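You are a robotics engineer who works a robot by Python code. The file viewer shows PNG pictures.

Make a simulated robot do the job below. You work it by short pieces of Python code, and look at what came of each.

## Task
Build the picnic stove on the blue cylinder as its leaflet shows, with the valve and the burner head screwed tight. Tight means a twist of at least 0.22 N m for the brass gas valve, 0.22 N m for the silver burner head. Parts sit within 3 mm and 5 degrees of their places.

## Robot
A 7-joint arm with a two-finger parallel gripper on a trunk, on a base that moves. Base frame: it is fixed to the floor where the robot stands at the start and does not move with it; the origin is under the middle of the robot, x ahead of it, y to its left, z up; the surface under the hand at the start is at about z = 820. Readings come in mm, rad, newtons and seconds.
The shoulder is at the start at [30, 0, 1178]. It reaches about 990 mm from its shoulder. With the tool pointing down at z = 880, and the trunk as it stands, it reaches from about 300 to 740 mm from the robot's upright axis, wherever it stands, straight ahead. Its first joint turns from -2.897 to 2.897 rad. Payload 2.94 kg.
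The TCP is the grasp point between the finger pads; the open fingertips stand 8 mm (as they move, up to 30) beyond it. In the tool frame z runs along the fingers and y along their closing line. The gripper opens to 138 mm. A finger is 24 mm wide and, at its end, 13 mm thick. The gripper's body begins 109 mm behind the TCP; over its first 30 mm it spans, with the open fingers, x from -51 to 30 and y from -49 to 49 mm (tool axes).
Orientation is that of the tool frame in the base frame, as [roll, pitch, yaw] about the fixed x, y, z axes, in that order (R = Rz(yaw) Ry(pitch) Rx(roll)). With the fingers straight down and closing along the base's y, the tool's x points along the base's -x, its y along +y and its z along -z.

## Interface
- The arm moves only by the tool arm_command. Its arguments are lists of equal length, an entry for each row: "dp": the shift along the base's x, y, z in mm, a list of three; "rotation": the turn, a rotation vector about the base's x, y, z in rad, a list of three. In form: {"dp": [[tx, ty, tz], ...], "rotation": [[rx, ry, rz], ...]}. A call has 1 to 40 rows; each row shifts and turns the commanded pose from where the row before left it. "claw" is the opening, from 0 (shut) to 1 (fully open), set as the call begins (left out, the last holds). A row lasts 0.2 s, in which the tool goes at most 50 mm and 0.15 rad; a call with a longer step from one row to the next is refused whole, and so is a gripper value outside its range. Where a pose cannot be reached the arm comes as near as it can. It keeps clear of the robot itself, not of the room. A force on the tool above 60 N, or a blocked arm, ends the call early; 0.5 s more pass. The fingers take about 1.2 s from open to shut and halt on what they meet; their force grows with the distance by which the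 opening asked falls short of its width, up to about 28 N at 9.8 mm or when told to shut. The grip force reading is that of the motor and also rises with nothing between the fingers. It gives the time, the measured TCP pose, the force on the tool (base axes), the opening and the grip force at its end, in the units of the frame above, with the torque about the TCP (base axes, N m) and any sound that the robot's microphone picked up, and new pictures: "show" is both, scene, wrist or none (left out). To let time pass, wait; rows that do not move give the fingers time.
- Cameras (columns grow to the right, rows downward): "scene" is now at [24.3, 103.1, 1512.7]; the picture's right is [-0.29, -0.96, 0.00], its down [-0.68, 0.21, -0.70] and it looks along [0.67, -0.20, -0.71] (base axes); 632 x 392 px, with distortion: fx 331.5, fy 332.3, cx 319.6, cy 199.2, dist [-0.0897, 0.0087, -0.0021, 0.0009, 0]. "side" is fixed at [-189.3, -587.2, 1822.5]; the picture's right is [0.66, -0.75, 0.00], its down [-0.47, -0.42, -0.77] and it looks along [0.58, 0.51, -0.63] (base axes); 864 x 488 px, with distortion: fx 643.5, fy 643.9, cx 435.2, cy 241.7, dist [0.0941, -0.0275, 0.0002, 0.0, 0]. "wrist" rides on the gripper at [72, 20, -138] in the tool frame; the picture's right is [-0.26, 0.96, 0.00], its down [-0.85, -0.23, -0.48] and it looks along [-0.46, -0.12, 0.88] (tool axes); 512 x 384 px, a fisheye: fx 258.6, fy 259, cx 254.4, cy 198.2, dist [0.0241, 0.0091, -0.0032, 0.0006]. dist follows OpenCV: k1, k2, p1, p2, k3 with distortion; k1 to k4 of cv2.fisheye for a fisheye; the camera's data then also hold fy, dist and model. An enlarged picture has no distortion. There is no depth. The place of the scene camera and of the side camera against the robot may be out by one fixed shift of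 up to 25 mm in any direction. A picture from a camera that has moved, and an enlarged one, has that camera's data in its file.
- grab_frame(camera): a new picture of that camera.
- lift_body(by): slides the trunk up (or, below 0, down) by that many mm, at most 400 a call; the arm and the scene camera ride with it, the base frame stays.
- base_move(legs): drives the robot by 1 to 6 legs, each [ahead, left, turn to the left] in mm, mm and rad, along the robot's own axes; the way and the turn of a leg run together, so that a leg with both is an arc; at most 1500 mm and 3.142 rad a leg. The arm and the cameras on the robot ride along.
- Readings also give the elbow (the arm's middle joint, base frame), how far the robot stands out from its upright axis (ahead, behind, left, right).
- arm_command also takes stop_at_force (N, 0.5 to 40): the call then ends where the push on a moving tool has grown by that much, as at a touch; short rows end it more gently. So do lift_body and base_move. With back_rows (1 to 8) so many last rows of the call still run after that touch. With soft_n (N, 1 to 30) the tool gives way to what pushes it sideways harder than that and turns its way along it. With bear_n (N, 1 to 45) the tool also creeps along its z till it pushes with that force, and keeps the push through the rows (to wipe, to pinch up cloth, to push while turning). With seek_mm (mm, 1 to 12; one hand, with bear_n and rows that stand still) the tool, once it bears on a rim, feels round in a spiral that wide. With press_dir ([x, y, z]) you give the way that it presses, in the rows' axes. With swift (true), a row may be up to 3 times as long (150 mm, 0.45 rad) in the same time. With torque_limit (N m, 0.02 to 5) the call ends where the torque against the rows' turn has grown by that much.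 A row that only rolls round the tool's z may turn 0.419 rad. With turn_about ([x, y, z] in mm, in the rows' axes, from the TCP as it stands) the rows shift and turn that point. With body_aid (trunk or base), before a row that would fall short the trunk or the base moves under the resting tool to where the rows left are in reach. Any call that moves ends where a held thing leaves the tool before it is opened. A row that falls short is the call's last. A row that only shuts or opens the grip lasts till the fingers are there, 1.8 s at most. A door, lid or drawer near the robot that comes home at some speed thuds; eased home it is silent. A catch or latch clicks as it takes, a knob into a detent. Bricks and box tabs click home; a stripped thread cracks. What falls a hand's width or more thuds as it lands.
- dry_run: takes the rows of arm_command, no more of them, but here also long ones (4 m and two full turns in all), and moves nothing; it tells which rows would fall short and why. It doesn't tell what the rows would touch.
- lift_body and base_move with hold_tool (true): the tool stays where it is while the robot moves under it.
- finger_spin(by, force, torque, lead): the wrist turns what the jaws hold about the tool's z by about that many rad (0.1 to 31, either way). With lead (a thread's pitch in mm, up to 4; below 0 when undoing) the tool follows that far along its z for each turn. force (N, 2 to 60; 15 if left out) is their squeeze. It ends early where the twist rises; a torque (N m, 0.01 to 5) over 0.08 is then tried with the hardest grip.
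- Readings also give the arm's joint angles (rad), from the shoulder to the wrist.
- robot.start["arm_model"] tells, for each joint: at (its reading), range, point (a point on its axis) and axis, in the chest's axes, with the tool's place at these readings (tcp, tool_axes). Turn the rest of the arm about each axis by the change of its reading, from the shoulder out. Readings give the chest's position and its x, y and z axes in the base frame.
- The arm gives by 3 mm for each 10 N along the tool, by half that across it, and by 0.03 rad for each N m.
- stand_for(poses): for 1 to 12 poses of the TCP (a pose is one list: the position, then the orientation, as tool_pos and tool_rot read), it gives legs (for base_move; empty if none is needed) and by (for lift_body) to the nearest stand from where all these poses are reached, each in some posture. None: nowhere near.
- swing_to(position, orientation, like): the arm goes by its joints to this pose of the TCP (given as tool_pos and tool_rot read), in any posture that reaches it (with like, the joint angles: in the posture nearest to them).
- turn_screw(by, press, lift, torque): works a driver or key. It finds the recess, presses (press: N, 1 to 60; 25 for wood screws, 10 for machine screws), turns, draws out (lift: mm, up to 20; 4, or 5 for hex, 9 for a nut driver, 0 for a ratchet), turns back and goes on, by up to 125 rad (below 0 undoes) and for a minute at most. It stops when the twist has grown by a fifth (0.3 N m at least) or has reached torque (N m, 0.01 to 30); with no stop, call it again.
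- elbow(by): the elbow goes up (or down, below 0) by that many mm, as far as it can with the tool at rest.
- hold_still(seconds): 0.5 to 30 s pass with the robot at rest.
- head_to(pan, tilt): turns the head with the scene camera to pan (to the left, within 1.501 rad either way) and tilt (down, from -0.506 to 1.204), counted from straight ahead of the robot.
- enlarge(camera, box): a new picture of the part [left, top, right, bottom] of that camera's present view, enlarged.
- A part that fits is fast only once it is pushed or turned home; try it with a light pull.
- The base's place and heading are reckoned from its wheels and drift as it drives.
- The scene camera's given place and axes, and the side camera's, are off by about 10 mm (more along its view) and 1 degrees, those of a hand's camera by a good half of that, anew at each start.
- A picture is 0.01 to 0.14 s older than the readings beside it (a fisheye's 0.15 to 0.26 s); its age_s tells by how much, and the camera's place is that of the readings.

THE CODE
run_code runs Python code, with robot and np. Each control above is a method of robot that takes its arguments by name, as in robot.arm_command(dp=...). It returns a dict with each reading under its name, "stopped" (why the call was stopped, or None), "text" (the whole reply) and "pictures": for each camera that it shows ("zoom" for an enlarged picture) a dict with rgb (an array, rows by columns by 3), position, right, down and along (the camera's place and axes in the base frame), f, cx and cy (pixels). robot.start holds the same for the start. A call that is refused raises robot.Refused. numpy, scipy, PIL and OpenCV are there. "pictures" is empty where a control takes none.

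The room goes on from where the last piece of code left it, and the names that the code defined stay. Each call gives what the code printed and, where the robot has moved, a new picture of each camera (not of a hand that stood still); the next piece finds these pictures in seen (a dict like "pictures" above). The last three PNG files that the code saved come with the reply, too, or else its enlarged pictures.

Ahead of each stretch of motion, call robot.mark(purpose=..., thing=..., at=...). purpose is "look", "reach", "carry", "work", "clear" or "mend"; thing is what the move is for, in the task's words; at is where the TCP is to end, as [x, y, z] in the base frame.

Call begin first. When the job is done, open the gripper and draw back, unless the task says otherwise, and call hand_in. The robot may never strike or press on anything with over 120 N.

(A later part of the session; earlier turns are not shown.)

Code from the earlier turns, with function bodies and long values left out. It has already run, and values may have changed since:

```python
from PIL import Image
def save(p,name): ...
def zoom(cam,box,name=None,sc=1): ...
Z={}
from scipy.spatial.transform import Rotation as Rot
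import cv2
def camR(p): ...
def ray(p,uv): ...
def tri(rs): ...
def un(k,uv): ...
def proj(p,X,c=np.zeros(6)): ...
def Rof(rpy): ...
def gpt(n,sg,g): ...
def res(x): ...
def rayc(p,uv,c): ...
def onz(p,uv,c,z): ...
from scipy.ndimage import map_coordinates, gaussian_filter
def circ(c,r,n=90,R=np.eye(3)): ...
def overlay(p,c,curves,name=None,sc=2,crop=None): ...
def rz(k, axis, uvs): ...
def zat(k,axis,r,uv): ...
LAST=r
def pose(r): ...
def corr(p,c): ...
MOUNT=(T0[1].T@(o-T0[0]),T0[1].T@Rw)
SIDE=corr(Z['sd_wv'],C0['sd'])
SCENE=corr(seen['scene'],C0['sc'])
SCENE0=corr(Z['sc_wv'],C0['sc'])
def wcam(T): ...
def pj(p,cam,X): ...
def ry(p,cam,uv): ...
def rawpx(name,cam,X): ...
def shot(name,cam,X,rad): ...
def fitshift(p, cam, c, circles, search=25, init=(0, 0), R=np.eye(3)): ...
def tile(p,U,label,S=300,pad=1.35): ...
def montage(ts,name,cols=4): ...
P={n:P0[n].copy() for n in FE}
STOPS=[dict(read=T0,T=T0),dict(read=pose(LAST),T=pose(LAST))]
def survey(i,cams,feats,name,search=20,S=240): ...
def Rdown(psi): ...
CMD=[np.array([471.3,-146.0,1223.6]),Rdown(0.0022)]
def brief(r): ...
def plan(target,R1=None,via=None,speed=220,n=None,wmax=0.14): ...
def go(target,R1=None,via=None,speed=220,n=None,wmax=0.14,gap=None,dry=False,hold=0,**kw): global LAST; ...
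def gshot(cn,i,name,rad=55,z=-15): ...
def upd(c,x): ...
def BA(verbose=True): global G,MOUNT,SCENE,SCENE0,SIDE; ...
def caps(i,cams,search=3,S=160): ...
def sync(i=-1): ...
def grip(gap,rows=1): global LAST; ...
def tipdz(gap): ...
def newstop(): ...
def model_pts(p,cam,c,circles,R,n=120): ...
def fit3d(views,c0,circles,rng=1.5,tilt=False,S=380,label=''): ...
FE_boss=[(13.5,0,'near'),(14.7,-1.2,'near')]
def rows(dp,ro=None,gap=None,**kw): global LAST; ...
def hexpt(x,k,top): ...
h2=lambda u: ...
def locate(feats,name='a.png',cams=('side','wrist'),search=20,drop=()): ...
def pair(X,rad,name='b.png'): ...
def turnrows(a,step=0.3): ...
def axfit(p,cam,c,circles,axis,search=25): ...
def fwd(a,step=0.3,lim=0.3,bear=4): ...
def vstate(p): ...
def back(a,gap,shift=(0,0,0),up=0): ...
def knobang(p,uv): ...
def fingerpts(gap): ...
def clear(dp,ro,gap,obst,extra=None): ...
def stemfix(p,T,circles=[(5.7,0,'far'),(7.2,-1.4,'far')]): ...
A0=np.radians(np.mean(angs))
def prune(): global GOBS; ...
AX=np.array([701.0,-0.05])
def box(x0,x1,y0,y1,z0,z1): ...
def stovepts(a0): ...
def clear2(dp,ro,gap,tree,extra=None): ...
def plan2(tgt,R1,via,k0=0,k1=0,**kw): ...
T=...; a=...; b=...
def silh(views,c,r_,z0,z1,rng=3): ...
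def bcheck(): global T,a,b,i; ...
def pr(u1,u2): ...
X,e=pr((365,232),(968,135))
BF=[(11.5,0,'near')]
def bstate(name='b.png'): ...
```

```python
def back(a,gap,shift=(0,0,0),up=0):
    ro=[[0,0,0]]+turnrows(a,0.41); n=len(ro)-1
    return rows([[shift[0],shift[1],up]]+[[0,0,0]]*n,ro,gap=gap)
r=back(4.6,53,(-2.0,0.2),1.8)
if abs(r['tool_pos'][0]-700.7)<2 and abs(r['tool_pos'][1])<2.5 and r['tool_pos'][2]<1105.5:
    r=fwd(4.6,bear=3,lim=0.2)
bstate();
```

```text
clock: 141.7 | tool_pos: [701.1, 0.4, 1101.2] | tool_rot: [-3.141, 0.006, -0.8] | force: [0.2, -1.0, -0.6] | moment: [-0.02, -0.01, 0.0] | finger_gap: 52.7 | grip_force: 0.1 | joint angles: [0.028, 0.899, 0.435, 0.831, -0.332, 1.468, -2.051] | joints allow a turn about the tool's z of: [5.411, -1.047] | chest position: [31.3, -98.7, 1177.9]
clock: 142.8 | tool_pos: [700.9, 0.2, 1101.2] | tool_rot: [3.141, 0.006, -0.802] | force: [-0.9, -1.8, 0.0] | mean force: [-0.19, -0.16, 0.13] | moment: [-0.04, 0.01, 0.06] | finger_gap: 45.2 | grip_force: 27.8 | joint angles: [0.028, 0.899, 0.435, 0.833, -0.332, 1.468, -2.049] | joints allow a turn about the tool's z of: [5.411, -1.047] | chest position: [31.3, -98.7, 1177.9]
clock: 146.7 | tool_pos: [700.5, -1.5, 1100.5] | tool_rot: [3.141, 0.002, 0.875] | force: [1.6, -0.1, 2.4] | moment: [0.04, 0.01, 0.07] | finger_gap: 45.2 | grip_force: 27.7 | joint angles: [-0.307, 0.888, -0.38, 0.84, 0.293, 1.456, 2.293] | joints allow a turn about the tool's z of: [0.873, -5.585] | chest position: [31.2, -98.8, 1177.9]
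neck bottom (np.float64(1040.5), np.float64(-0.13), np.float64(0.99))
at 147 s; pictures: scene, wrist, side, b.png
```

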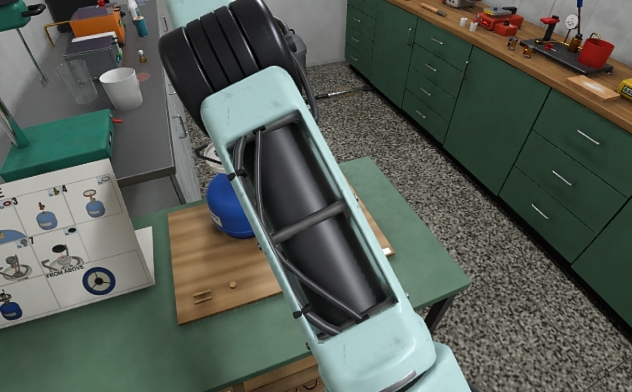

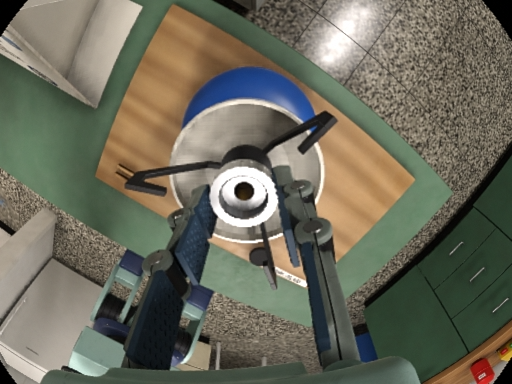

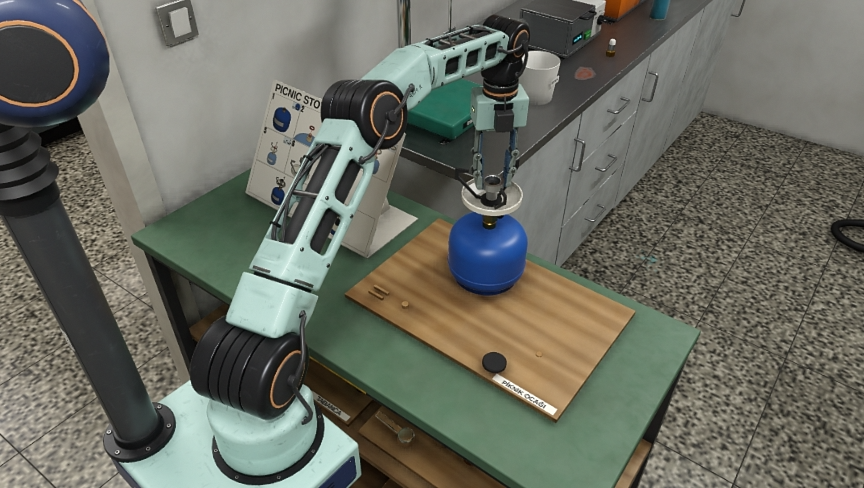

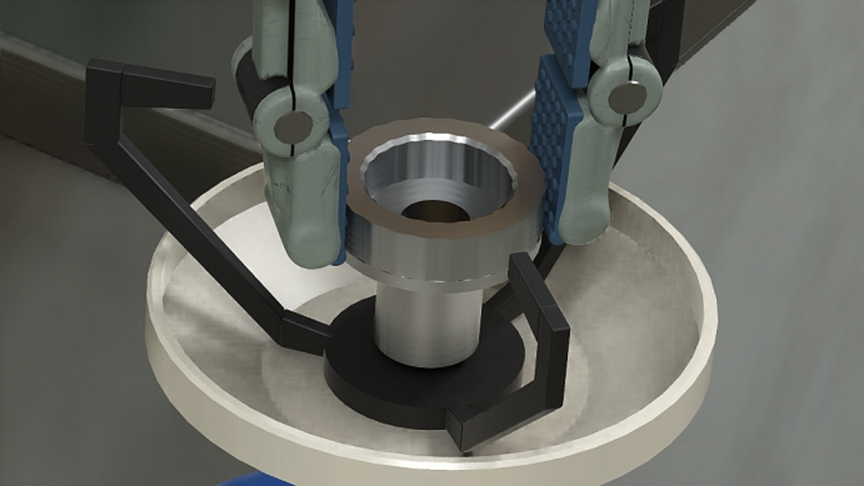

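```python
def fwd(a,step=0.3,lim=0.3,bear=4,g=0):
    grip(g); ro=turnrows(-a,step)
    return rows([[0,0,0]]*len(ro),ro,bear_n=bear,torque_limit=lim)
for k in range(3):
    r=back(4.6,53,(0,0),1.9)
    if not(abs(r['tool_pos'][0]-700.7)<2.5 and abs(r['tool_pos'][1])<2.5 and 1097.5<r['tool_pos'][2]<1103.5): break
    r=fwd(4.6,bear=3,lim=0.15,g=39.5,step=0.3 if k<2 else 0.22)
    bstate()
    if r['stopped']: break
```

```text
clock: 149.9 | tool_pos: [702.1, -0.0, 1102.1] | tool_rot: [3.14, 0.001, -0.797] | force: [0.1, 0.1, 0.0] | moment: [0.01, 0.0, 0.0] | finger_gap: 53.4 | grip_force: 0.1 | joint angles: [0.021, 0.897, 0.424, 0.829, -0.328, 1.47, -2.053] | joints allow a turn about the tool's z of: [5.411, -1.047] | chest position: [31.2, -98.8, 1177.9]
clock: 150.4 | tool_pos: [701.8, -0.3, 1101.9] | tool_rot: [3.137, 0.002, -0.808] | force: [-2.0, -1.4, 0.5] | mean force: [-0.51, -0.5, -0.15] | moment: [-0.01, 0.03, 0.06] | finger_gap: 45.7 | grip_force: 16.6 | joint angles: [0.021, 0.897, 0.422, 0.829, -0.328, 1.47, -2.046] | joints allow a turn about the tool's z of: [5.411, -1.047] | chest position: [31.2, -98.8, 1177.9]
clock: 154.3 | tool_pos: [700.9, 1.6, 1100.9] | tool_rot: [3.14, 0.003, 0.878] | force: [-1.0, -3.5, 1.5] | moment: [-0.03, 0.02, 0.04] | finger_gap: 45.7 | grip_force: 16.1 | joint angles: [-0.311, 0.892, -0.386, 0.834, 0.293, 1.461, 2.293] | joints allow a turn about the tool's z of: [0.873, -5.585] | chest position: [31.1, -99.0, 1177.9]
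neck bottom (np.float64(1039.53), np.float64(-0.14), np.float64(0.983))
clock: 157.4 | tool_pos: [701.3, -0.1, 1100.0] | tool_rot: [-3.142, 0.005, -0.799] | force: [-0.1, 0.8, 0.3] | moment: [0.0, 0.01, 0.01] | finger_gap: 53.0 | grip_force: 0.0 | joint angles: [0.023, 0.894, 0.422, 0.836, -0.323, 1.464, -2.051] | joints allow a turn about the tool's z of: [5.411, -1.047] | chest position: [31.3, -98.8, 1177.9]
clock: 158.2 | tool_pos: [701.2, -0.1, 1099.9] | tool_rot: [-3.141, 0.004, -0.803] | force: [-0.5, 0.1, -0.4] | mean force: [0.01, 0.1, 0.14] | moment: [-0.04, 0.0, -0.04] | finger_gap: 46.1 | grip_force: 16.7 | joint angles: [0.023, 0.894, 0.421, 0.836, -0.323, 1.464, -2.046] | joints allow a turn about the tool's z of: [5.411, -1.047] | chest position: [31.3, -98.7, 1177.9]
clock: 162.0 | tool_pos: [700.2, -1.2, 1101.4] | tool_rot: [3.14, 0.003, 0.878] | force: [0.0, -1.0, 2.8] | moment: [0.0, 0.0, 0.07] | finger_gap: 46.1 | grip_force: 16.7 | joint angles: [-0.312, 0.89, -0.393, 0.841, 0.298, 1.456, 2.29] | joints allow a turn about the tool's z of: [0.873, -5.585] | chest position: [31.1, -99.0, 1177.9]
neck bottom (np.float64(1038.76), np.float64(-0.2), np.float64(0.992))
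clock: 165.5 | tool_pos: [700.2, -0.7, 1101.2] | tool_rot: [3.141, 0.005, -0.801] | force: [0.6, -0.3, 0.2] | moment: [-0.01, -0.04, 0.03] | finger_gap: 53.4 | grip_force: 0.1 | joint angles: [0.023, 0.894, 0.419, 0.84, -0.321, 1.461, -2.051] | joints allow a turn about the tool's z of: [5.411, -1.047] | chest position: [31.3, -98.7, 1177.9]
clock: 166.0 | tool_pos: [700.9, -0.4, 1099.5] | tool_rot: [3.141, 0.005, -0.801] | force: [0.4, 0.6, 0.8] | mean force: [-0.04, 0.04, 0.29] | moment: [0.06, -0.06, 0.0] | finger_gap: 44.9 | grip_force: 15.3 | joint angles: [0.023, 0.894, 0.419, 0.838, -0.321, 1.461, -2.051] | joints allow a turn about the tool's z of: [5.411, -1.047] | chest position: [31.3, -98.7, 1177.9]
clock: 170.8 | tool_pos: [700.5, -1.0, 1098.2] | tool_rot: [3.138, -0.001, 0.878] | force: [0.4, 0.1, 2.5] | moment: [0.0, 0.02, 0.04] | finger_gap: 44.9 | grip_force: 15.1 | joint angles: [-0.314, 0.885, -0.394, 0.853, 0.305, 1.445, 2.283] | joints allow a turn about the tool's z of: [0.873, -5.585] | chest position: [31.1, -98.7, 1177.9]
neck bottom (np.float64(1037.95), np.float64(-0.23), np.float64(0.999))
at 171 s; pictures: scene, wrist, side, b.png
```

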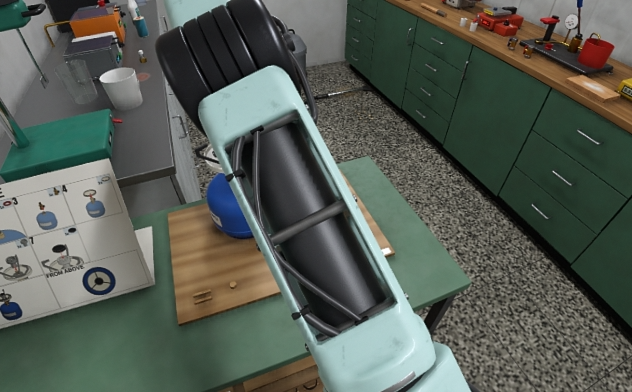

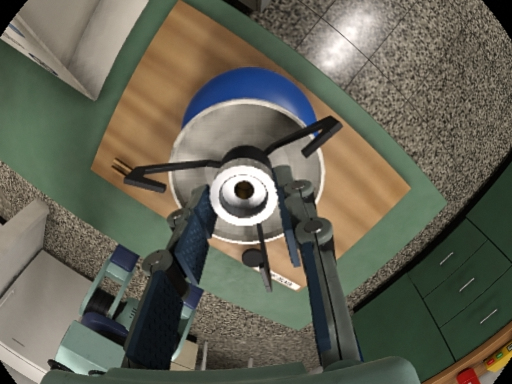

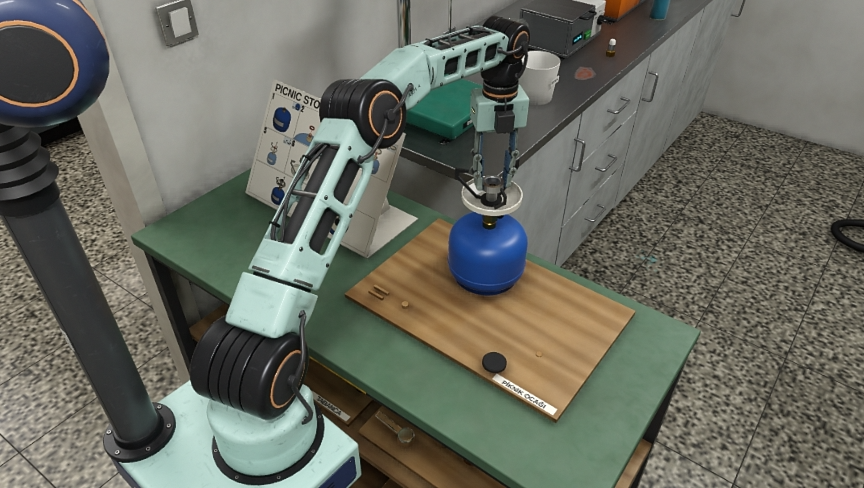

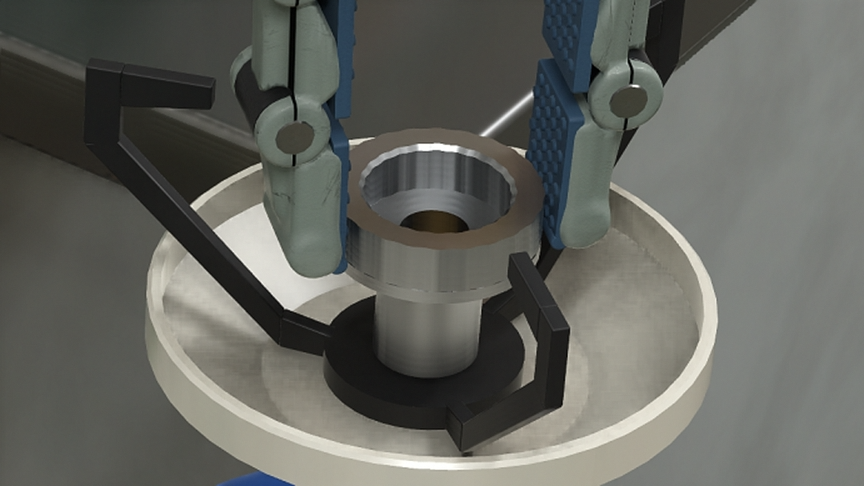

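```python
Z['kn_a']=shot('side',SIDE,[701,-5,1000],45)
r=back(4.6,53,(0,0),1.9)
r=fwd(4.6,bear=3,lim=0.15,g=39.5,step=0.125)
p=bstate()
```

```text
clock: 174.0 | tool_pos: [700.5, -0.5, 1098.5] | tool_rot: [3.14, 0.005, -0.802] | force: [0.3, -0.6, 0.0] | moment: [0.05, 0.0, 0.0] | finger_gap: 53.1 | grip_force: 0.0 | joint angles: [0.019, 0.901, 0.415, 0.827, -0.319, 1.468, -2.053] | joints allow a turn about the tool's z of: [5.411, -1.047] | chest position: [31.3, -98.8, 1177.9]
clock: 174.5 | tool_pos: [700.1, -1.0, 1098.9] | tool_rot: [3.138, 0.005, -0.8] | force: [-1.3, -0.9, -0.1] | mean force: [-0.52, -0.56, 0.22] | moment: [-0.09, 0.02, 0.04] | finger_gap: 44.3 | grip_force: 12.2 | joint angles: [0.017, 0.902, 0.415, 0.826, -0.321, 1.47, -2.054] | joints allow a turn about the tool's z of: [5.411, -1.047] | chest position: [31.1, -98.8, 1177.9]
STOPPED stopped in row 26: the torque grew by the amount asked; the commanded pose is now the measured one
clock: 180.3 | tool_pos: [701.3, 0.2, 1097.5] | tool_rot: [-3.139, 0.001, 2.437] | force: [0.4, 0.0, -0.6] | moment: [0.0, -0.01, -0.15] | finger_gap: 44.3 | grip_force: 11.6 | joint angles: [-0.204, 0.869, -0.126, 0.843, 0.094, 1.436, 0.817] | joints allow a turn about the tool's z of: [2.443, -4.014] | chest position: [31.3, -98.7, 1177.8] | stopped in row 26: the torque grew by the amount asked; the commanded pose is now the measured one
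neck bottom (np.float64(1037.45), np.float64(-0.24), np.float64(0.999))
at 180 s; pictures: scene, wrist, side, b.png
```

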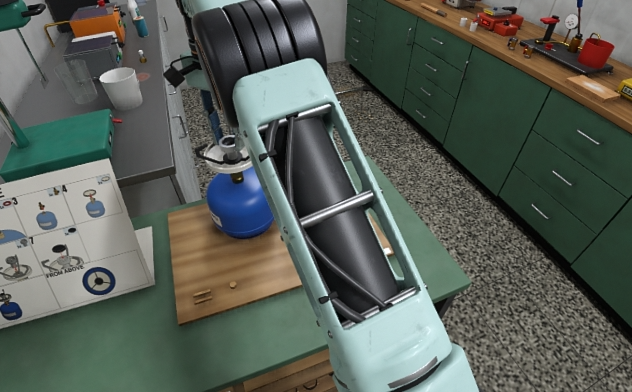

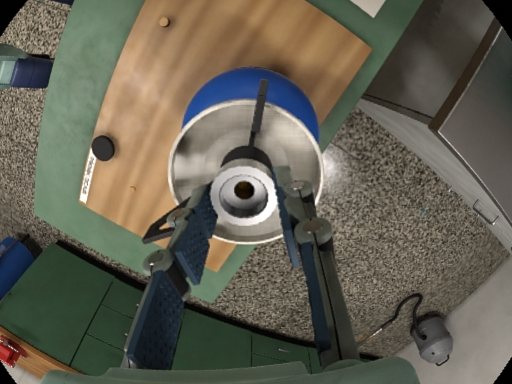

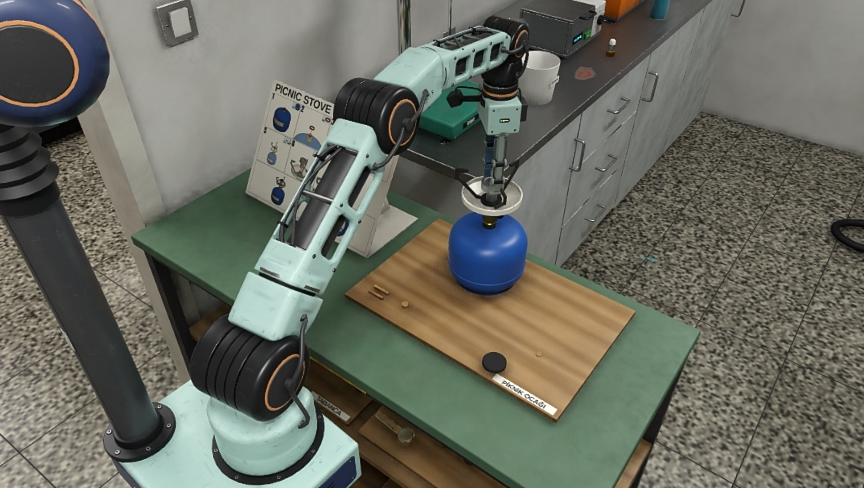

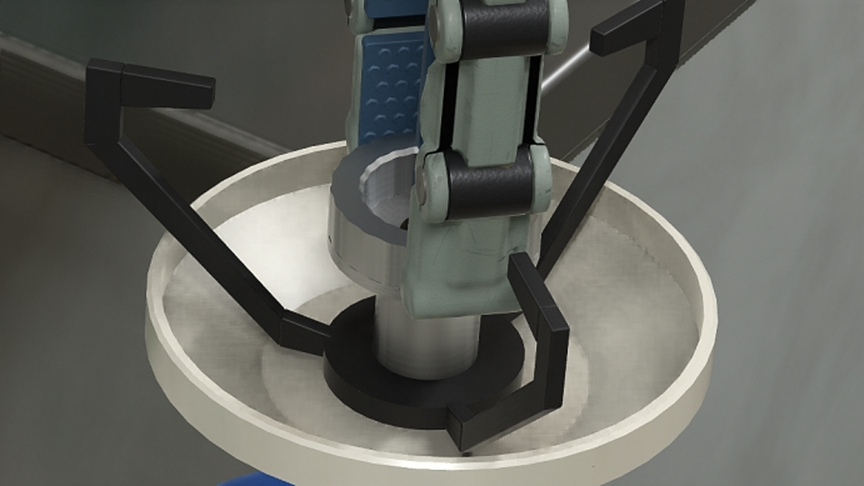

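```python
r=rows([[0,0,0]]*3,[[0,0,-0.015],[0,0,-0.015],[0,0,0]],gap=0)
for k in range(6):
    if r['moment'][2]>0.33: break
    r=rows([[0,0,0]]*2,[[0,0,-0.025 if r['moment'][2]<0.24 else -0.014],[0,0,0]])
p=bstate()
```

```text
clock: 181.0 | tool_pos: [701.3, 0.2, 1097.5] | tool_rot: [-3.138, 0.0, 2.417] | force: [0.2, 0.3, -0.1] | moment: [-0.03, 0.03, 0.2] | finger_gap: 44.3 | grip_force: 26.9 | joint angles: [-0.206, 0.869, -0.129, 0.843, 0.096, 1.436, 0.834] | joints allow a turn about the tool's z of: [2.269, -4.189] | chest position: [31.3, -98.7, 1177.9]
clock: 181.5 | tool_pos: [701.3, 0.2, 1097.5] | tool_rot: [-3.139, 0.0, 2.395] | force: [-0.8, -0.3, 0.7] | moment: [0.02, 0.0, 0.19] | finger_gap: 44.3 | grip_force: 26.8 | joint angles: [-0.208, 0.869, -0.133, 0.843, 0.099, 1.436, 0.855] | joints allow a turn about the tool's z of: [2.269, -4.189] | chest position: [31.3, -98.7, 1177.9]
clock: 182.0 | tool_pos: [701.3, 0.2, 1097.5] | tool_rot: [-3.138, 0.002, 2.371] | force: [0.1, -0.4, 0.6] | moment: [0.0, -0.02, 0.24] | finger_gap: 44.3 | grip_force: 26.7 | joint angles: [-0.209, 0.869, -0.138, 0.843, 0.103, 1.436, 0.881] | joints allow a turn about the tool's z of: [2.269, -4.189] | chest position: [31.3, -98.7, 1177.9]
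clock: 182.5 | tool_pos: [701.4, 0.2, 1097.5] | tool_rot: [-3.138, 0.001, 2.354] | force: [-2.7, 0.7, 0.6] | moment: [0.0, -0.04, 0.21] | finger_gap: 44.3 | grip_force: 26.9 | joint angles: [-0.209, 0.871, -0.14, 0.838, 0.106, 1.44, 0.894] | joints allow a turn about the tool's z of: [2.269, -4.189] | chest position: [30.9, -98.7, 1177.9]
clock: 183.8 | tool_pos: [701.4, 0.2, 1097.5] | tool_rot: [-3.14, 0.0, 2.328] | force: [-3.0, -2.6, 0.5] | moment: [-0.02, -0.08, 0.12] | finger_gap: 44.3 | grip_force: 26.8 | joint angles: [-0.211, 0.869, -0.145, 0.841, 0.108, 1.438, 0.92] | joints allow a turn about the tool's z of: [2.269, -4.189] | chest position: [31.5, -98.8, 1177.8]
clock: 184.3 | tool_pos: [701.4, 0.2, 1097.5] | tool_rot: [-3.138, 0.001, 2.31] | force: [-2.9, -0.8, 0.2] | moment: [-0.01, 0.03, 0.21] | finger_gap: 44.3 | grip_force: 26.6 | joint angles: [-0.213, 0.869, -0.148, 0.843, 0.112, 1.438, 0.937] | joints allow a turn about the tool's z of: [2.269, -4.189] | chest position: [31.6, -98.7, 1177.8]
clock: 184.8 | tool_pos: [701.4, 0.2, 1097.5] | tool_rot: [-3.138, 0.0, 2.281] | force: [-2.6, -0.5, 0.4] | moment: [-0.02, -0.02, 0.28] | finger_gap: 44.3 | grip_force: 27.2 | joint angles: [-0.215, 0.869, -0.154, 0.841, 0.115, 1.438, 0.963] | joints allow a turn about the tool's z of: [2.269, -4.189] | chest position: [31.6, -98.7, 1177.8]
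neck bottom (np.float64(1037.44), np.float64(-0.23), np.float64(0.998))
at 185 s; pictures: scene, wrist, side, b.png
```

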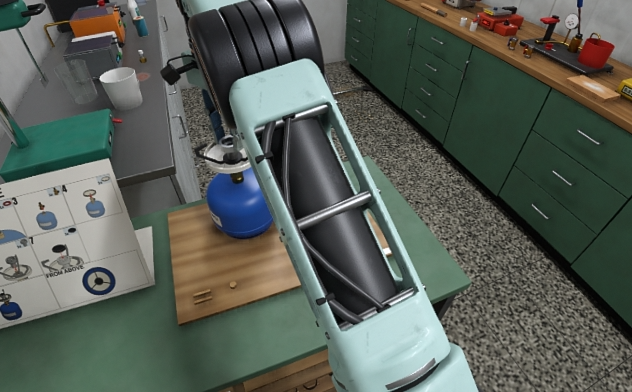

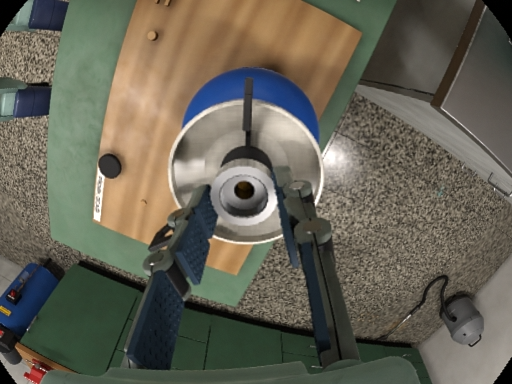

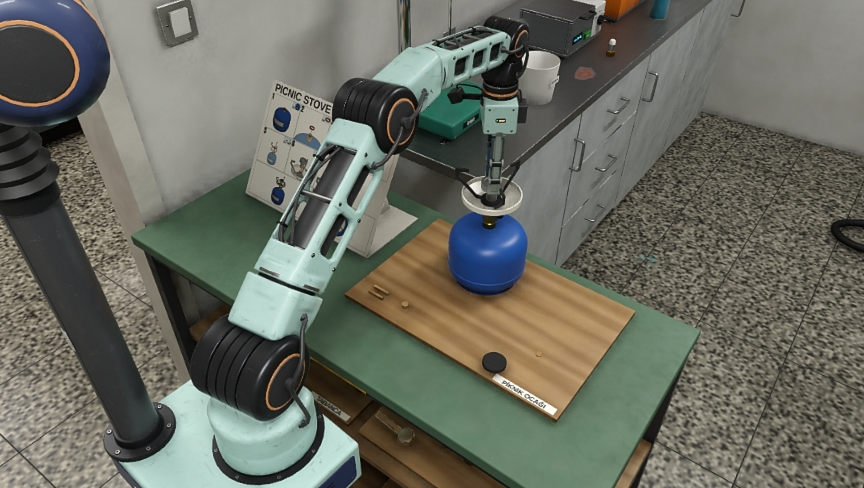

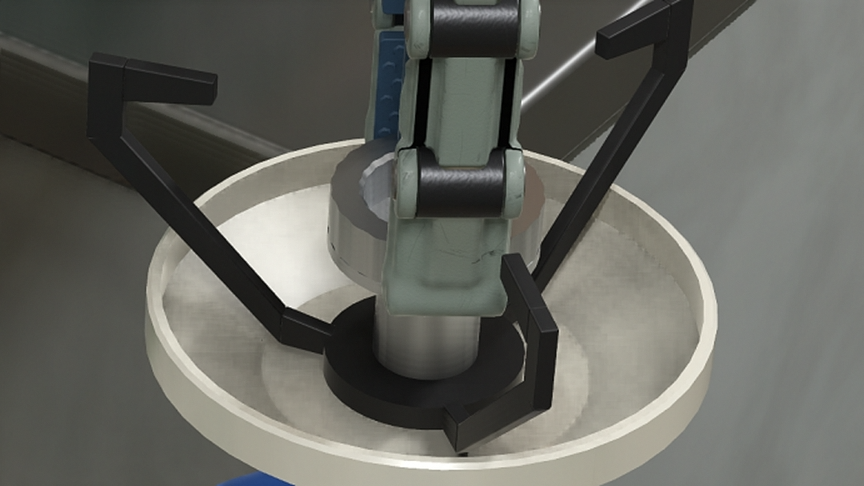

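```python
Z['kn_b']=shot('side',SIDE,[701,-5,1000],45)
Image.fromarray(np.hstack([Z[k]['rgb'][:,220:680] for k in ['kn_a','kn_b']])).save('a.png')
Z['cy_d']=zoom('side',[435,200,545,300])
Z['lab_a']=shot('scene',SCENE,[640,60,890],50); save(Z['lab_a'],'b.png')
i=newstop(); Z['wr_bt0']=gshot('wrist',i,'c.png',rad=32,z=20); STOPS.pop();
```

```text
at 185 s; pictures: a.png, b.png, c.png
```

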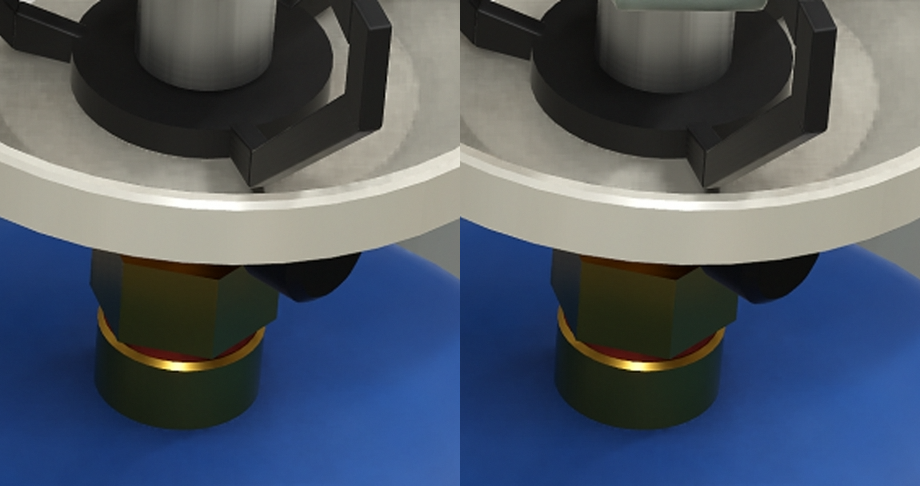

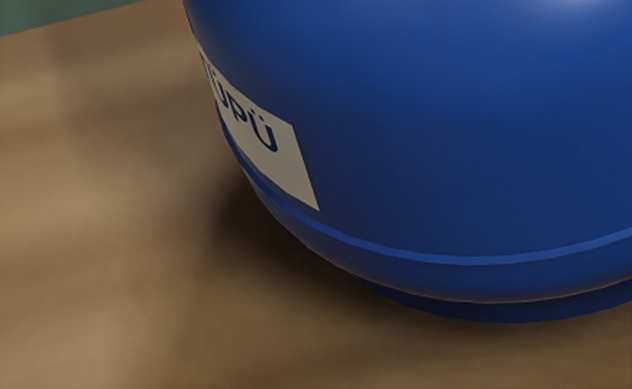

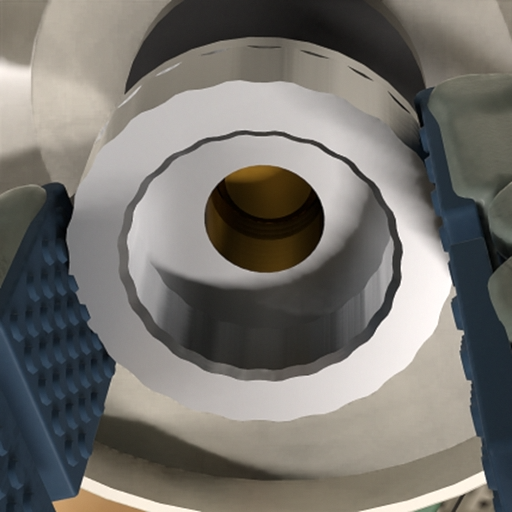

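```python
X0,e=tri([ry(Z['sc_cyl0'],SCENE0,un('sc',(371,527))),ry(Z['wr_cyl0'],wcam(STOPS[0]['T']),un('wr',(667,189)))]); print(X0,e,np.linalg.norm(X0[:2]-AX),np.degrees(np.arctan2(*(X0[:2]-AX)[::-1])))
def oncyl(p,cam,uv,R_):
    o_,d_=ry(p,cam,uv); q=o_[:2]-AX; A=d_[:2]@d_[:2]; B_=q@d_[:2]; t=(-B_-np.sqrt(B_*B_-A*(q@q-R_*R_)))/A; X=o_+t*d_; return round(np.degrees(np.arctan2(*(X[:2]-AX)[::-1])),2),round(X[2],1)
Rc=np.linalg.norm(X0[:2]-AX)
SC2=(SCENE[0]+[1.2,1.0,-0.8],SCENE[1])
print(oncyl(Z['sc_cyl0'],SCENE0,un('sc',(371,527)),Rc),oncyl(Z['lab_a'],SCENE,(319,211),Rc),oncyl(Z['lab_a'],SC2,(319,211),Rc))
p=shot('scene',SCENE,P['boss'],30); print(axfit(p,SCENE,P['boss'],FE_boss,P['boss'],20)[:3],axfit(p,SC2,P['boss'],FE_boss,P['boss'],20)[:3]); print(p['position'],p['along'],Z['sc_v5']['position'],Z['sc_v5']['along'])
Image.fromarray(cv2.resize(np.hstack([Z[k]['rgb'][170:330,215:275] for k in ['cy_a','cy_b','cy_c','cy_d']]),None,fx=4,fy=3,interpolation=cv2.INTER_CUBIC)).save('a.png')
```

```text
[642.04513267  61.78862239 882.06021454] [np.float64(0.23255277845774627), np.float64(0.23255277845774613)] 85.4382326670513 133.63241293125307
(np.float64(133.81), np.float64(882.1)) (np.float64(133.54), np.float64(881.4)) (np.float64(132.58), np.float64(880.7))
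(np.float64(981.46), np.float64(-0.27), np.float64(0.99)) (np.float64(981.66), np.float64(-1.26), np.float64(0.989))
[  55.     4.6 1512.5] [ 0.6711 -0.2032 -0.713 ] [  54.5    4.6 1512.5] [ 0.6714 -0.2032 -0.7127]
at 185 s; pictures: a.png
```

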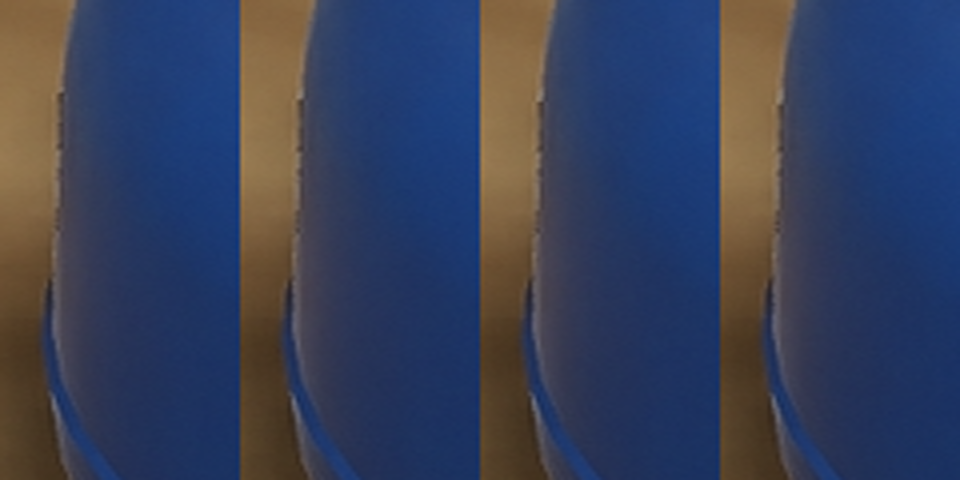

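```python
def ringprof(p,cam,c,r_,R=np.eye(3),n=720):
    u=pj(p,cam,circ(c,r_,n,R)); g=p['rgb'].astype(float).mean(2); return map_coordinates(g,[u[:,1],u[:,0]],order=1)
def knurl(p):
    u,kk,sc_,U=fitshift(p,MOUNT,np.array([0,0,19.]),[(16.45,0,'all'),(22.8,0,'all')],25); o_,d_=ry(p,MOUNT,u); c=o_+d_*(19-o_[2])/d_[2]
    pr_=sum(ringprof(p,MOUNT,c,kk*r_) for r_ in np.arange(16.0,17.0,0.1)); F=np.fft.rfft(pr_-pr_.mean()); k=12+np.abs(F[12:40]).argmax()
    return int(k),round(float(np.degrees(np.angle(F[k]))/k),2)
def hookang():
    p=shot('side',SIDE,[657,-63,1088],20); X=np.array([657.,-63,1086]); u=pj(p,SIDE,X)[0]; row=p['rgb'][int(u[1])].astype(float).mean(1)
    j=np.where(row[int(u[0])-40:int(u[0])+45]<70)[0]; mm=np.linalg.norm(pj(p,SIDE,X+SIDE[1][:,0])[0]-u)
    return round(float(np.degrees((j.max()-40)/mm/72)),2)
def wshot(): return zoom('wrist',[198,150,292,240])
print(knurl(wshot()),hookang())
for k in range(6):
    r=rows([[0,0,0]]*3,[[0,0,-0.02],[0,0,-0.02],[0,0,0]])
    print('   knurl',knurl(wshot()),'hook',hookang())
    if r['moment'][2]>0.4: break
```

```text
(24, -1.2) -0.62
clock: 185.6 | tool_pos: [701.4, 0.3, 1097.5] | tool_rot: [-3.138, -0.001, 2.242] | force: [-3.3, -2.6, -0.3] | moment: [0.05, 0.01, 0.32] | finger_gap: 44.3 | grip_force: 27.0 | joint angles: [-0.218, 0.873, -0.159, 0.84, 0.12, 1.442, 1.0] | joints allow a turn about the tool's z of: [2.094, -4.363] | chest position: [31.5, -98.9, 1177.8]
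   knurl (24, -1.19) hook -1.25
clock: 186.3 | tool_pos: [701.4, 0.2, 1097.5] | tool_rot: [-3.138, 0.0, 2.206] | force: [-1.8, -1.3, 1.3] | moment: [0.01, -0.03, 0.33] | finger_gap: 44.3 | grip_force: 27.2 | joint angles: [-0.22, 0.871, -0.166, 0.84, 0.126, 1.442, 1.035] | joints allow a turn about the tool's z of: [2.094, -4.363] | chest position: [31.6, -98.7, 1177.8]
   knurl (24, -1.16) hook -2.0
clock: 187.0 | tool_pos: [701.4, 0.2, 1097.5] | tool_rot: [-3.137, 0.0, 2.167] | force: [2.3, -1.1, 0.6] | moment: [0.02, 0.01, 0.3] | finger_gap: 44.3 | grip_force: 26.8 | joint angles: [-0.223, 0.871, -0.173, 0.843, 0.131, 1.44, 1.073] | joints allow a turn about the tool's z of: [2.094, -4.363] | chest position: [31.8, -98.8, 1177.9]
   knurl (23, 4.86) hook -2.75
clock: 187.8 | tool_pos: [701.4, 0.2, 1097.5] | tool_rot: [-3.137, 0.002, 2.129] | force: [-1.6, -1.0, 0.4] | moment: [-0.01, -0.08, 0.4] | finger_gap: 44.3 | grip_force: 26.8 | joint angles: [-0.227, 0.874, -0.18, 0.838, 0.136, 1.443, 1.11] | joints allow a turn about the tool's z of: [2.094, -4.363] | chest position: [31.5, -98.8, 1177.9]
   knurl (25, 6.4) hook -3.5
clock: 188.5 | tool_pos: [701.5, 0.2, 1097.5] | tool_rot: [-3.138, 0.0, 2.087] | force: [-1.2, -0.8, -0.1] | moment: [-0.06, -0.06, 0.43] | finger_gap: 44.3 | grip_force: 27.4 | joint angles: [-0.229, 0.874, -0.187, 0.838, 0.141, 1.443, 1.148] | joints allow a turn about the tool's z of: [1.92, -4.538] | chest position: [31.5, -98.8, 1177.8]
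   knurl (25, 6.29) hook -4.25
at 189 s; pictures: scene, wrist, side, 599_zoom.png, 601_zoom.png, 602_zoom.png
```

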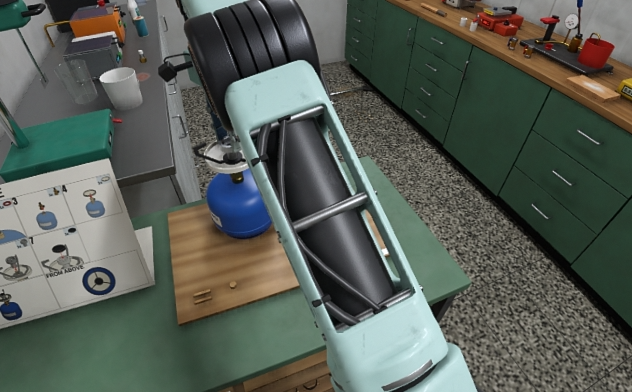

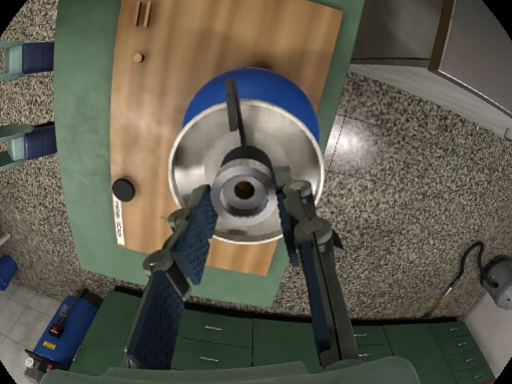

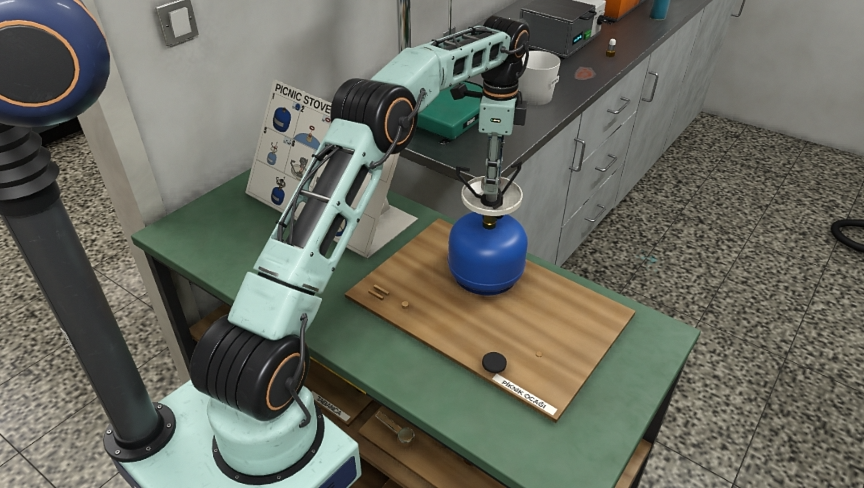

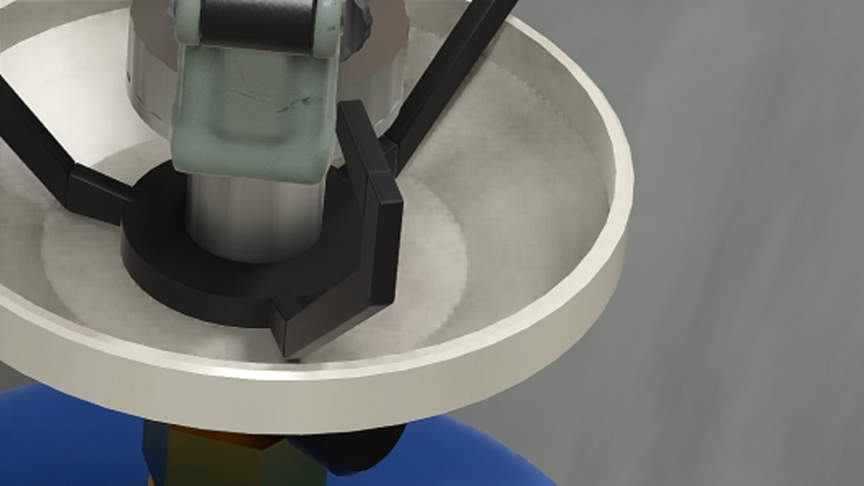

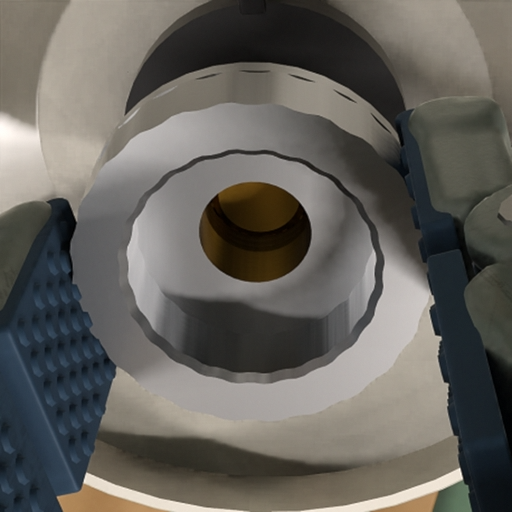

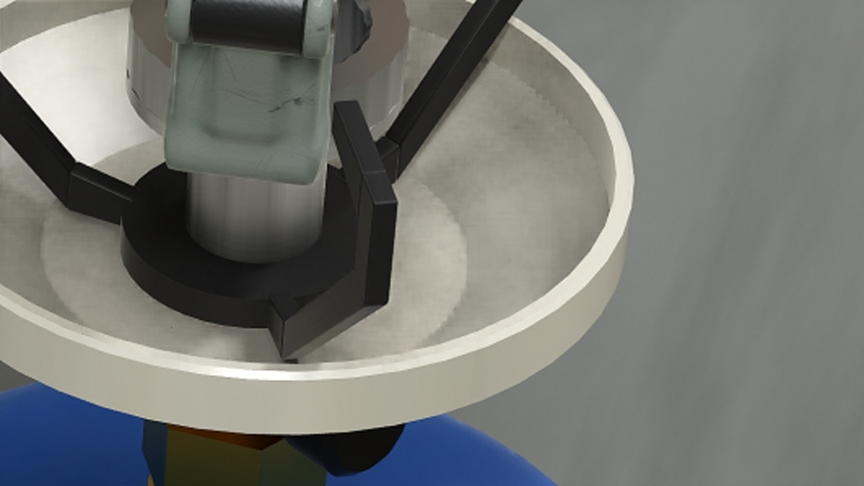

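```python
Z['lab_b']=shot('scene',SCENE,[640,60,890],50)
sh=cv2.phaseCorrelate(*[Z[k]['rgb'][100:230,235:335].astype(np.float32).mean(2) for k in ('lab_a','lab_b')],cv2.createHanningWindow((100,130),cv2.CV_32F)); print('label shift px',sh)
pc=shot('side',SIDE,P['cap'],30); save(pc,'c.png'); Z['sd_cap']=pc
robot.mark(purpose='clear',thing='silver burner head',at=[701,0,1140])
r=grip(52)
CMD[:]=[np.array([701.2,0,1097.5]),Rdown(LAST['tool_rot'][2]-np.pi)]
PSC=np.radians(20); C=P['cap']; print(C)
tgt=[C[0]+1,C[1],884]; via=[[701,0,1185],[690,-10,1190],[500,-174,1200],[C[0],C[1],1020]]
dp,ro=plan2(tgt,Rdown(PSC),via,3,1,speed=170); tree=stovepts(A0-0.148-0.1); c=clear2(dp,ro,57,tree)
d=robot.dry_run(dp=dp,rotation=ro)['text']; print(d,np.linalg.norm(ro,axis=1).max())
robot.mark(purpose='reach',thing='black burner cap',at=[500,-174,868])
r=rows(dp+[[0,0,0]]*2,ro+[[0,0,0]]*2,gap=56)
i,T=locate(['cap']); prune(); T=STOPS[-1]['T']
print('tool tilt',Rot.from_matrix(T[1]@Rdown(PSC).T).as_rotvec(),'in tool',T[1].T@(P['cap']-T[0]))
a,b=pair([701,0,1050],70); Z['sd_st'],Z['sc_st']=a,b
```

```text
label shift px ((-0.33341489844981, 0.5647204135894697), 1.0439266518486872)
clock: 189.8 | tool_pos: [699.5, 1.1, 1098.4] | tool_rot: [-3.139, 0.001, 2.075] | force: [-0.1, -0.3, 0.4] | mean force: [-0.08, -0.36, -0.48] | moment: [0.0, 0.03, -0.04] | finger_gap: 51.6 | grip_force: 0.0 | joint angles: [-0.23, 0.873, -0.188, 0.841, 0.143, 1.442, 1.161] | joints allow a turn about the tool's z of: [1.92, -4.538] | chest position: [31.3, -98.7, 1177.9]
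[ 500.30175406 -173.98061232  845.3989666 ]
[5, 5, 3, 22, 39, 43, 35, 33, 43, 65, 82, 103, 110, 109, 114, 120, 125, 128, 127]
every row is in reach 0.11005061842659321
clock: 194.1 | tool_pos: [499.6, -174.3, 882.8] | tool_rot: [-3.141, -0.001, -2.793] | force: [0.6, -0.6, 0.2] | mean force: [0.35, -0.37, 0.13] | moment: [-0.03, 0.0, 0.02] | finger_gap: 55.5 | grip_force: 0.1 | joint angles: [0.19, 0.649, 0.021, 1.983, -0.031, 0.508, -0.492] | joints allow a turn about the tool's z of: [4.363, -3.316] | chest position: [31.3, -98.7, 1177.9]
0 wrist cap [ 0.4  -0.69] 0.999 1.42
cost 135.7 1258 mount [  77.41   30.59 -134.59] G [ 13.3  83.7 -69.2  13.4  82.7 -29.2  12.2  69.4   7.5]
bad [(6, 0, 'scene0', 'vfl', np.float64(3.1))]
30 [ 701.6    -1.45 1117.14] -read [ 0.3 -0.8 -0.2] [ 0.0003 -0.0001  0.0002] gap 44.9 44.5 tip 29.3
31 [ 700.41    0.09 1115.29] -read [-0.6 -0.1 -0.8] [-0.0003  0.0002  0.0002] gap 44.9 44.5 tip 29.3
32 [ 700.78   -0.23 1102.73] -read [-0.2 -0.4 -0.8] [0.0005 0.0003 0.0006] gap 44.9 44.3 tip 29.3
33 [ 499.95 -174.52  883.04] -read [ 0.4 -0.2  0.2] [-0.0002 -0.0015  0.0001] gap 55.5 55.9 tip 28.5
tool tilt [-0.00107936 -0.00072609 -0.00034148] in tool [-0.47075518  0.50192635 37.70700176]
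at 194 s; pictures: scene, wrist, side, c.png, a.png, b.png
```

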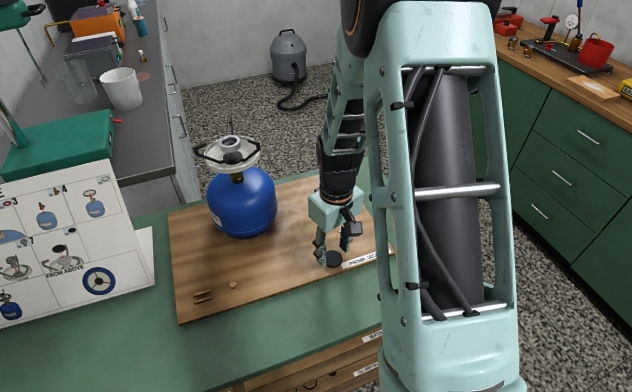

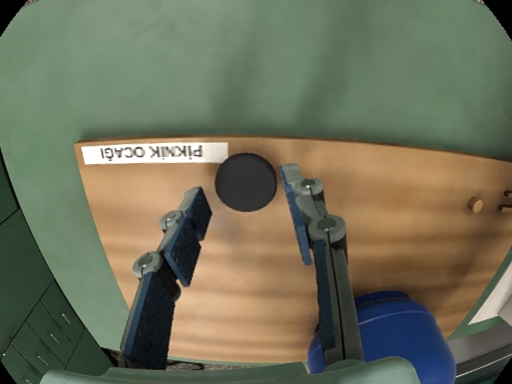

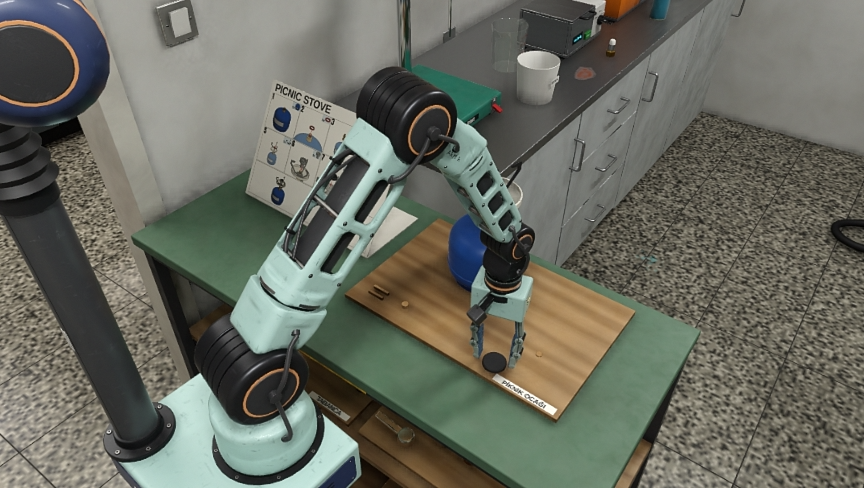

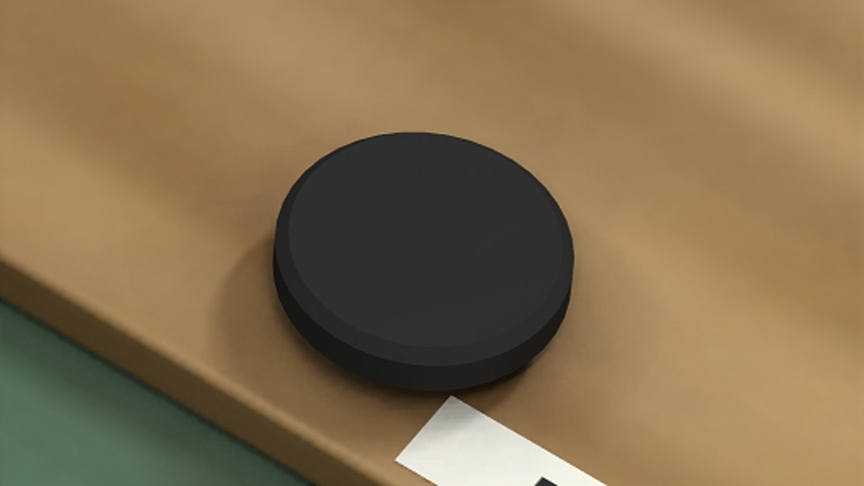

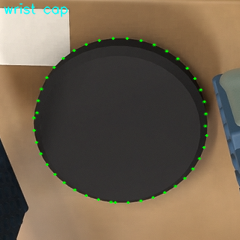

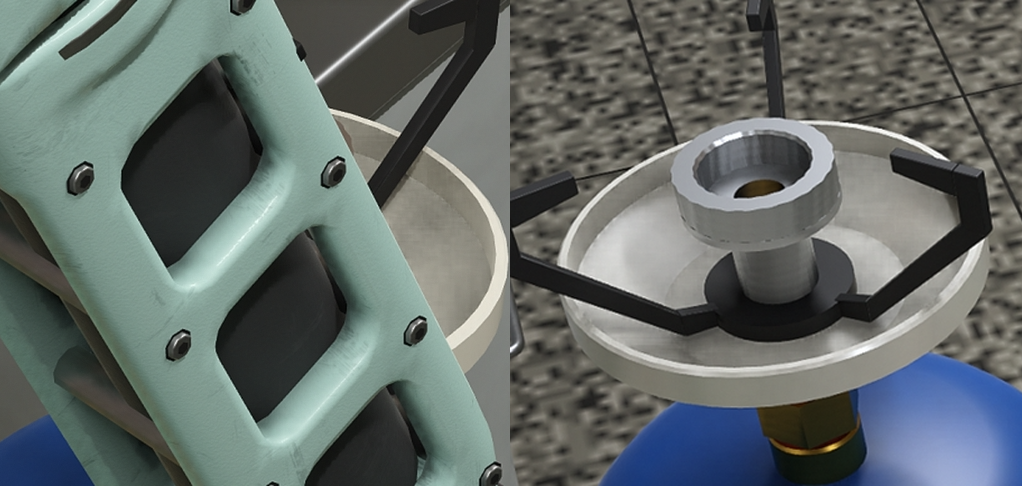

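```python
sync(); C=P['cap']
r=go([C[0]-0.2,C[1]-0.2,867.3],T[1],speed=40,hold=1)
i,T=locate([]); prune(); T=STOPS[-1]['T']
q=T[1].T@(P['cap']-T[0]); print('in tool',q)
if 20.5<q[2]<23.3 and abs(q[1])<2.5:
    r=grip(0)
    i,T=locate([]); prune(); T=STOPS[-1]['T']
    p=gshot('wrist',i,None,rad=35,z=25); a=gshot('side',i,'a.png',rad=45,z=25); b=gshot('scene',i,None,rad=45,z=25)
    CAPF=[(23.4,-1.4,'all'),(23.4,-7.4,'near'),(21.4,0.6,'all')]
    c3,R3,t1=fit3d([(a,SIDE),(b,SCENE),(p,wcam(T))],P['cap'],CAPF,label='cap',S=280); montage(t1,'b.png',3); print('in tool',T[1].T@(c3-T[0]))
```

```text
clock: 194.9 | tool_pos: [499.0, -175.1, 869.4] | tool_rot: [-3.141, -0.001, -2.793] | force: [0.0, 0.2, -0.8] | moment: [-0.01, -0.02, 0.01] | finger_gap: 55.5 | grip_force: 0.0 | joint angles: [0.188, 0.681, 0.021, 1.983, -0.031, 0.476, -0.489] | joints allow a turn about the tool's z of: [4.363, -3.316] | chest position: [31.3, -98.7, 1177.9]
  read-cmd [-1.  -1.   2.1] [ 0.0002  0.0015 -0.0001]
cost 139.5 1288 mount [  77.44   30.59 -134.63] G [ 13.4  83.7 -69.2  13.4  82.7 -29.3  12.2  69.4   7.5]
bad [(6, 0, 'scene0', 'vfl', np.float64(3.1))]
31 [ 700.42    0.08 1115.29] -read [-0.6 -0.1 -0.8] [-0.0003  0.0002  0.0002] gap 44.9 44.5 tip 29.3
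32 [ 700.79   -0.24 1102.73] -read [-0.2 -0.4 -0.8] [0.0005 0.0003 0.0006] gap 44.9 44.3 tip 29.3
33 [ 499.98 -174.58  883.02] -read [ 0.4 -0.3  0.2] [-0.0002 -0.0014  0.0002] gap 55.5 55.9 tip 28.5
34 [ 498.66 -174.31  869.55] -read [-0.3  0.8  0.2] [-0.0001 -0.001  -0.0005] gap 55.5 55.9 tip 28.5
in tool [-1.59712032 -0.22139103 24.21047197]
at 195 s; pictures: scene, wrist, side, 627_zoom.png, 628_zoom.png, 629_zoom.png
```

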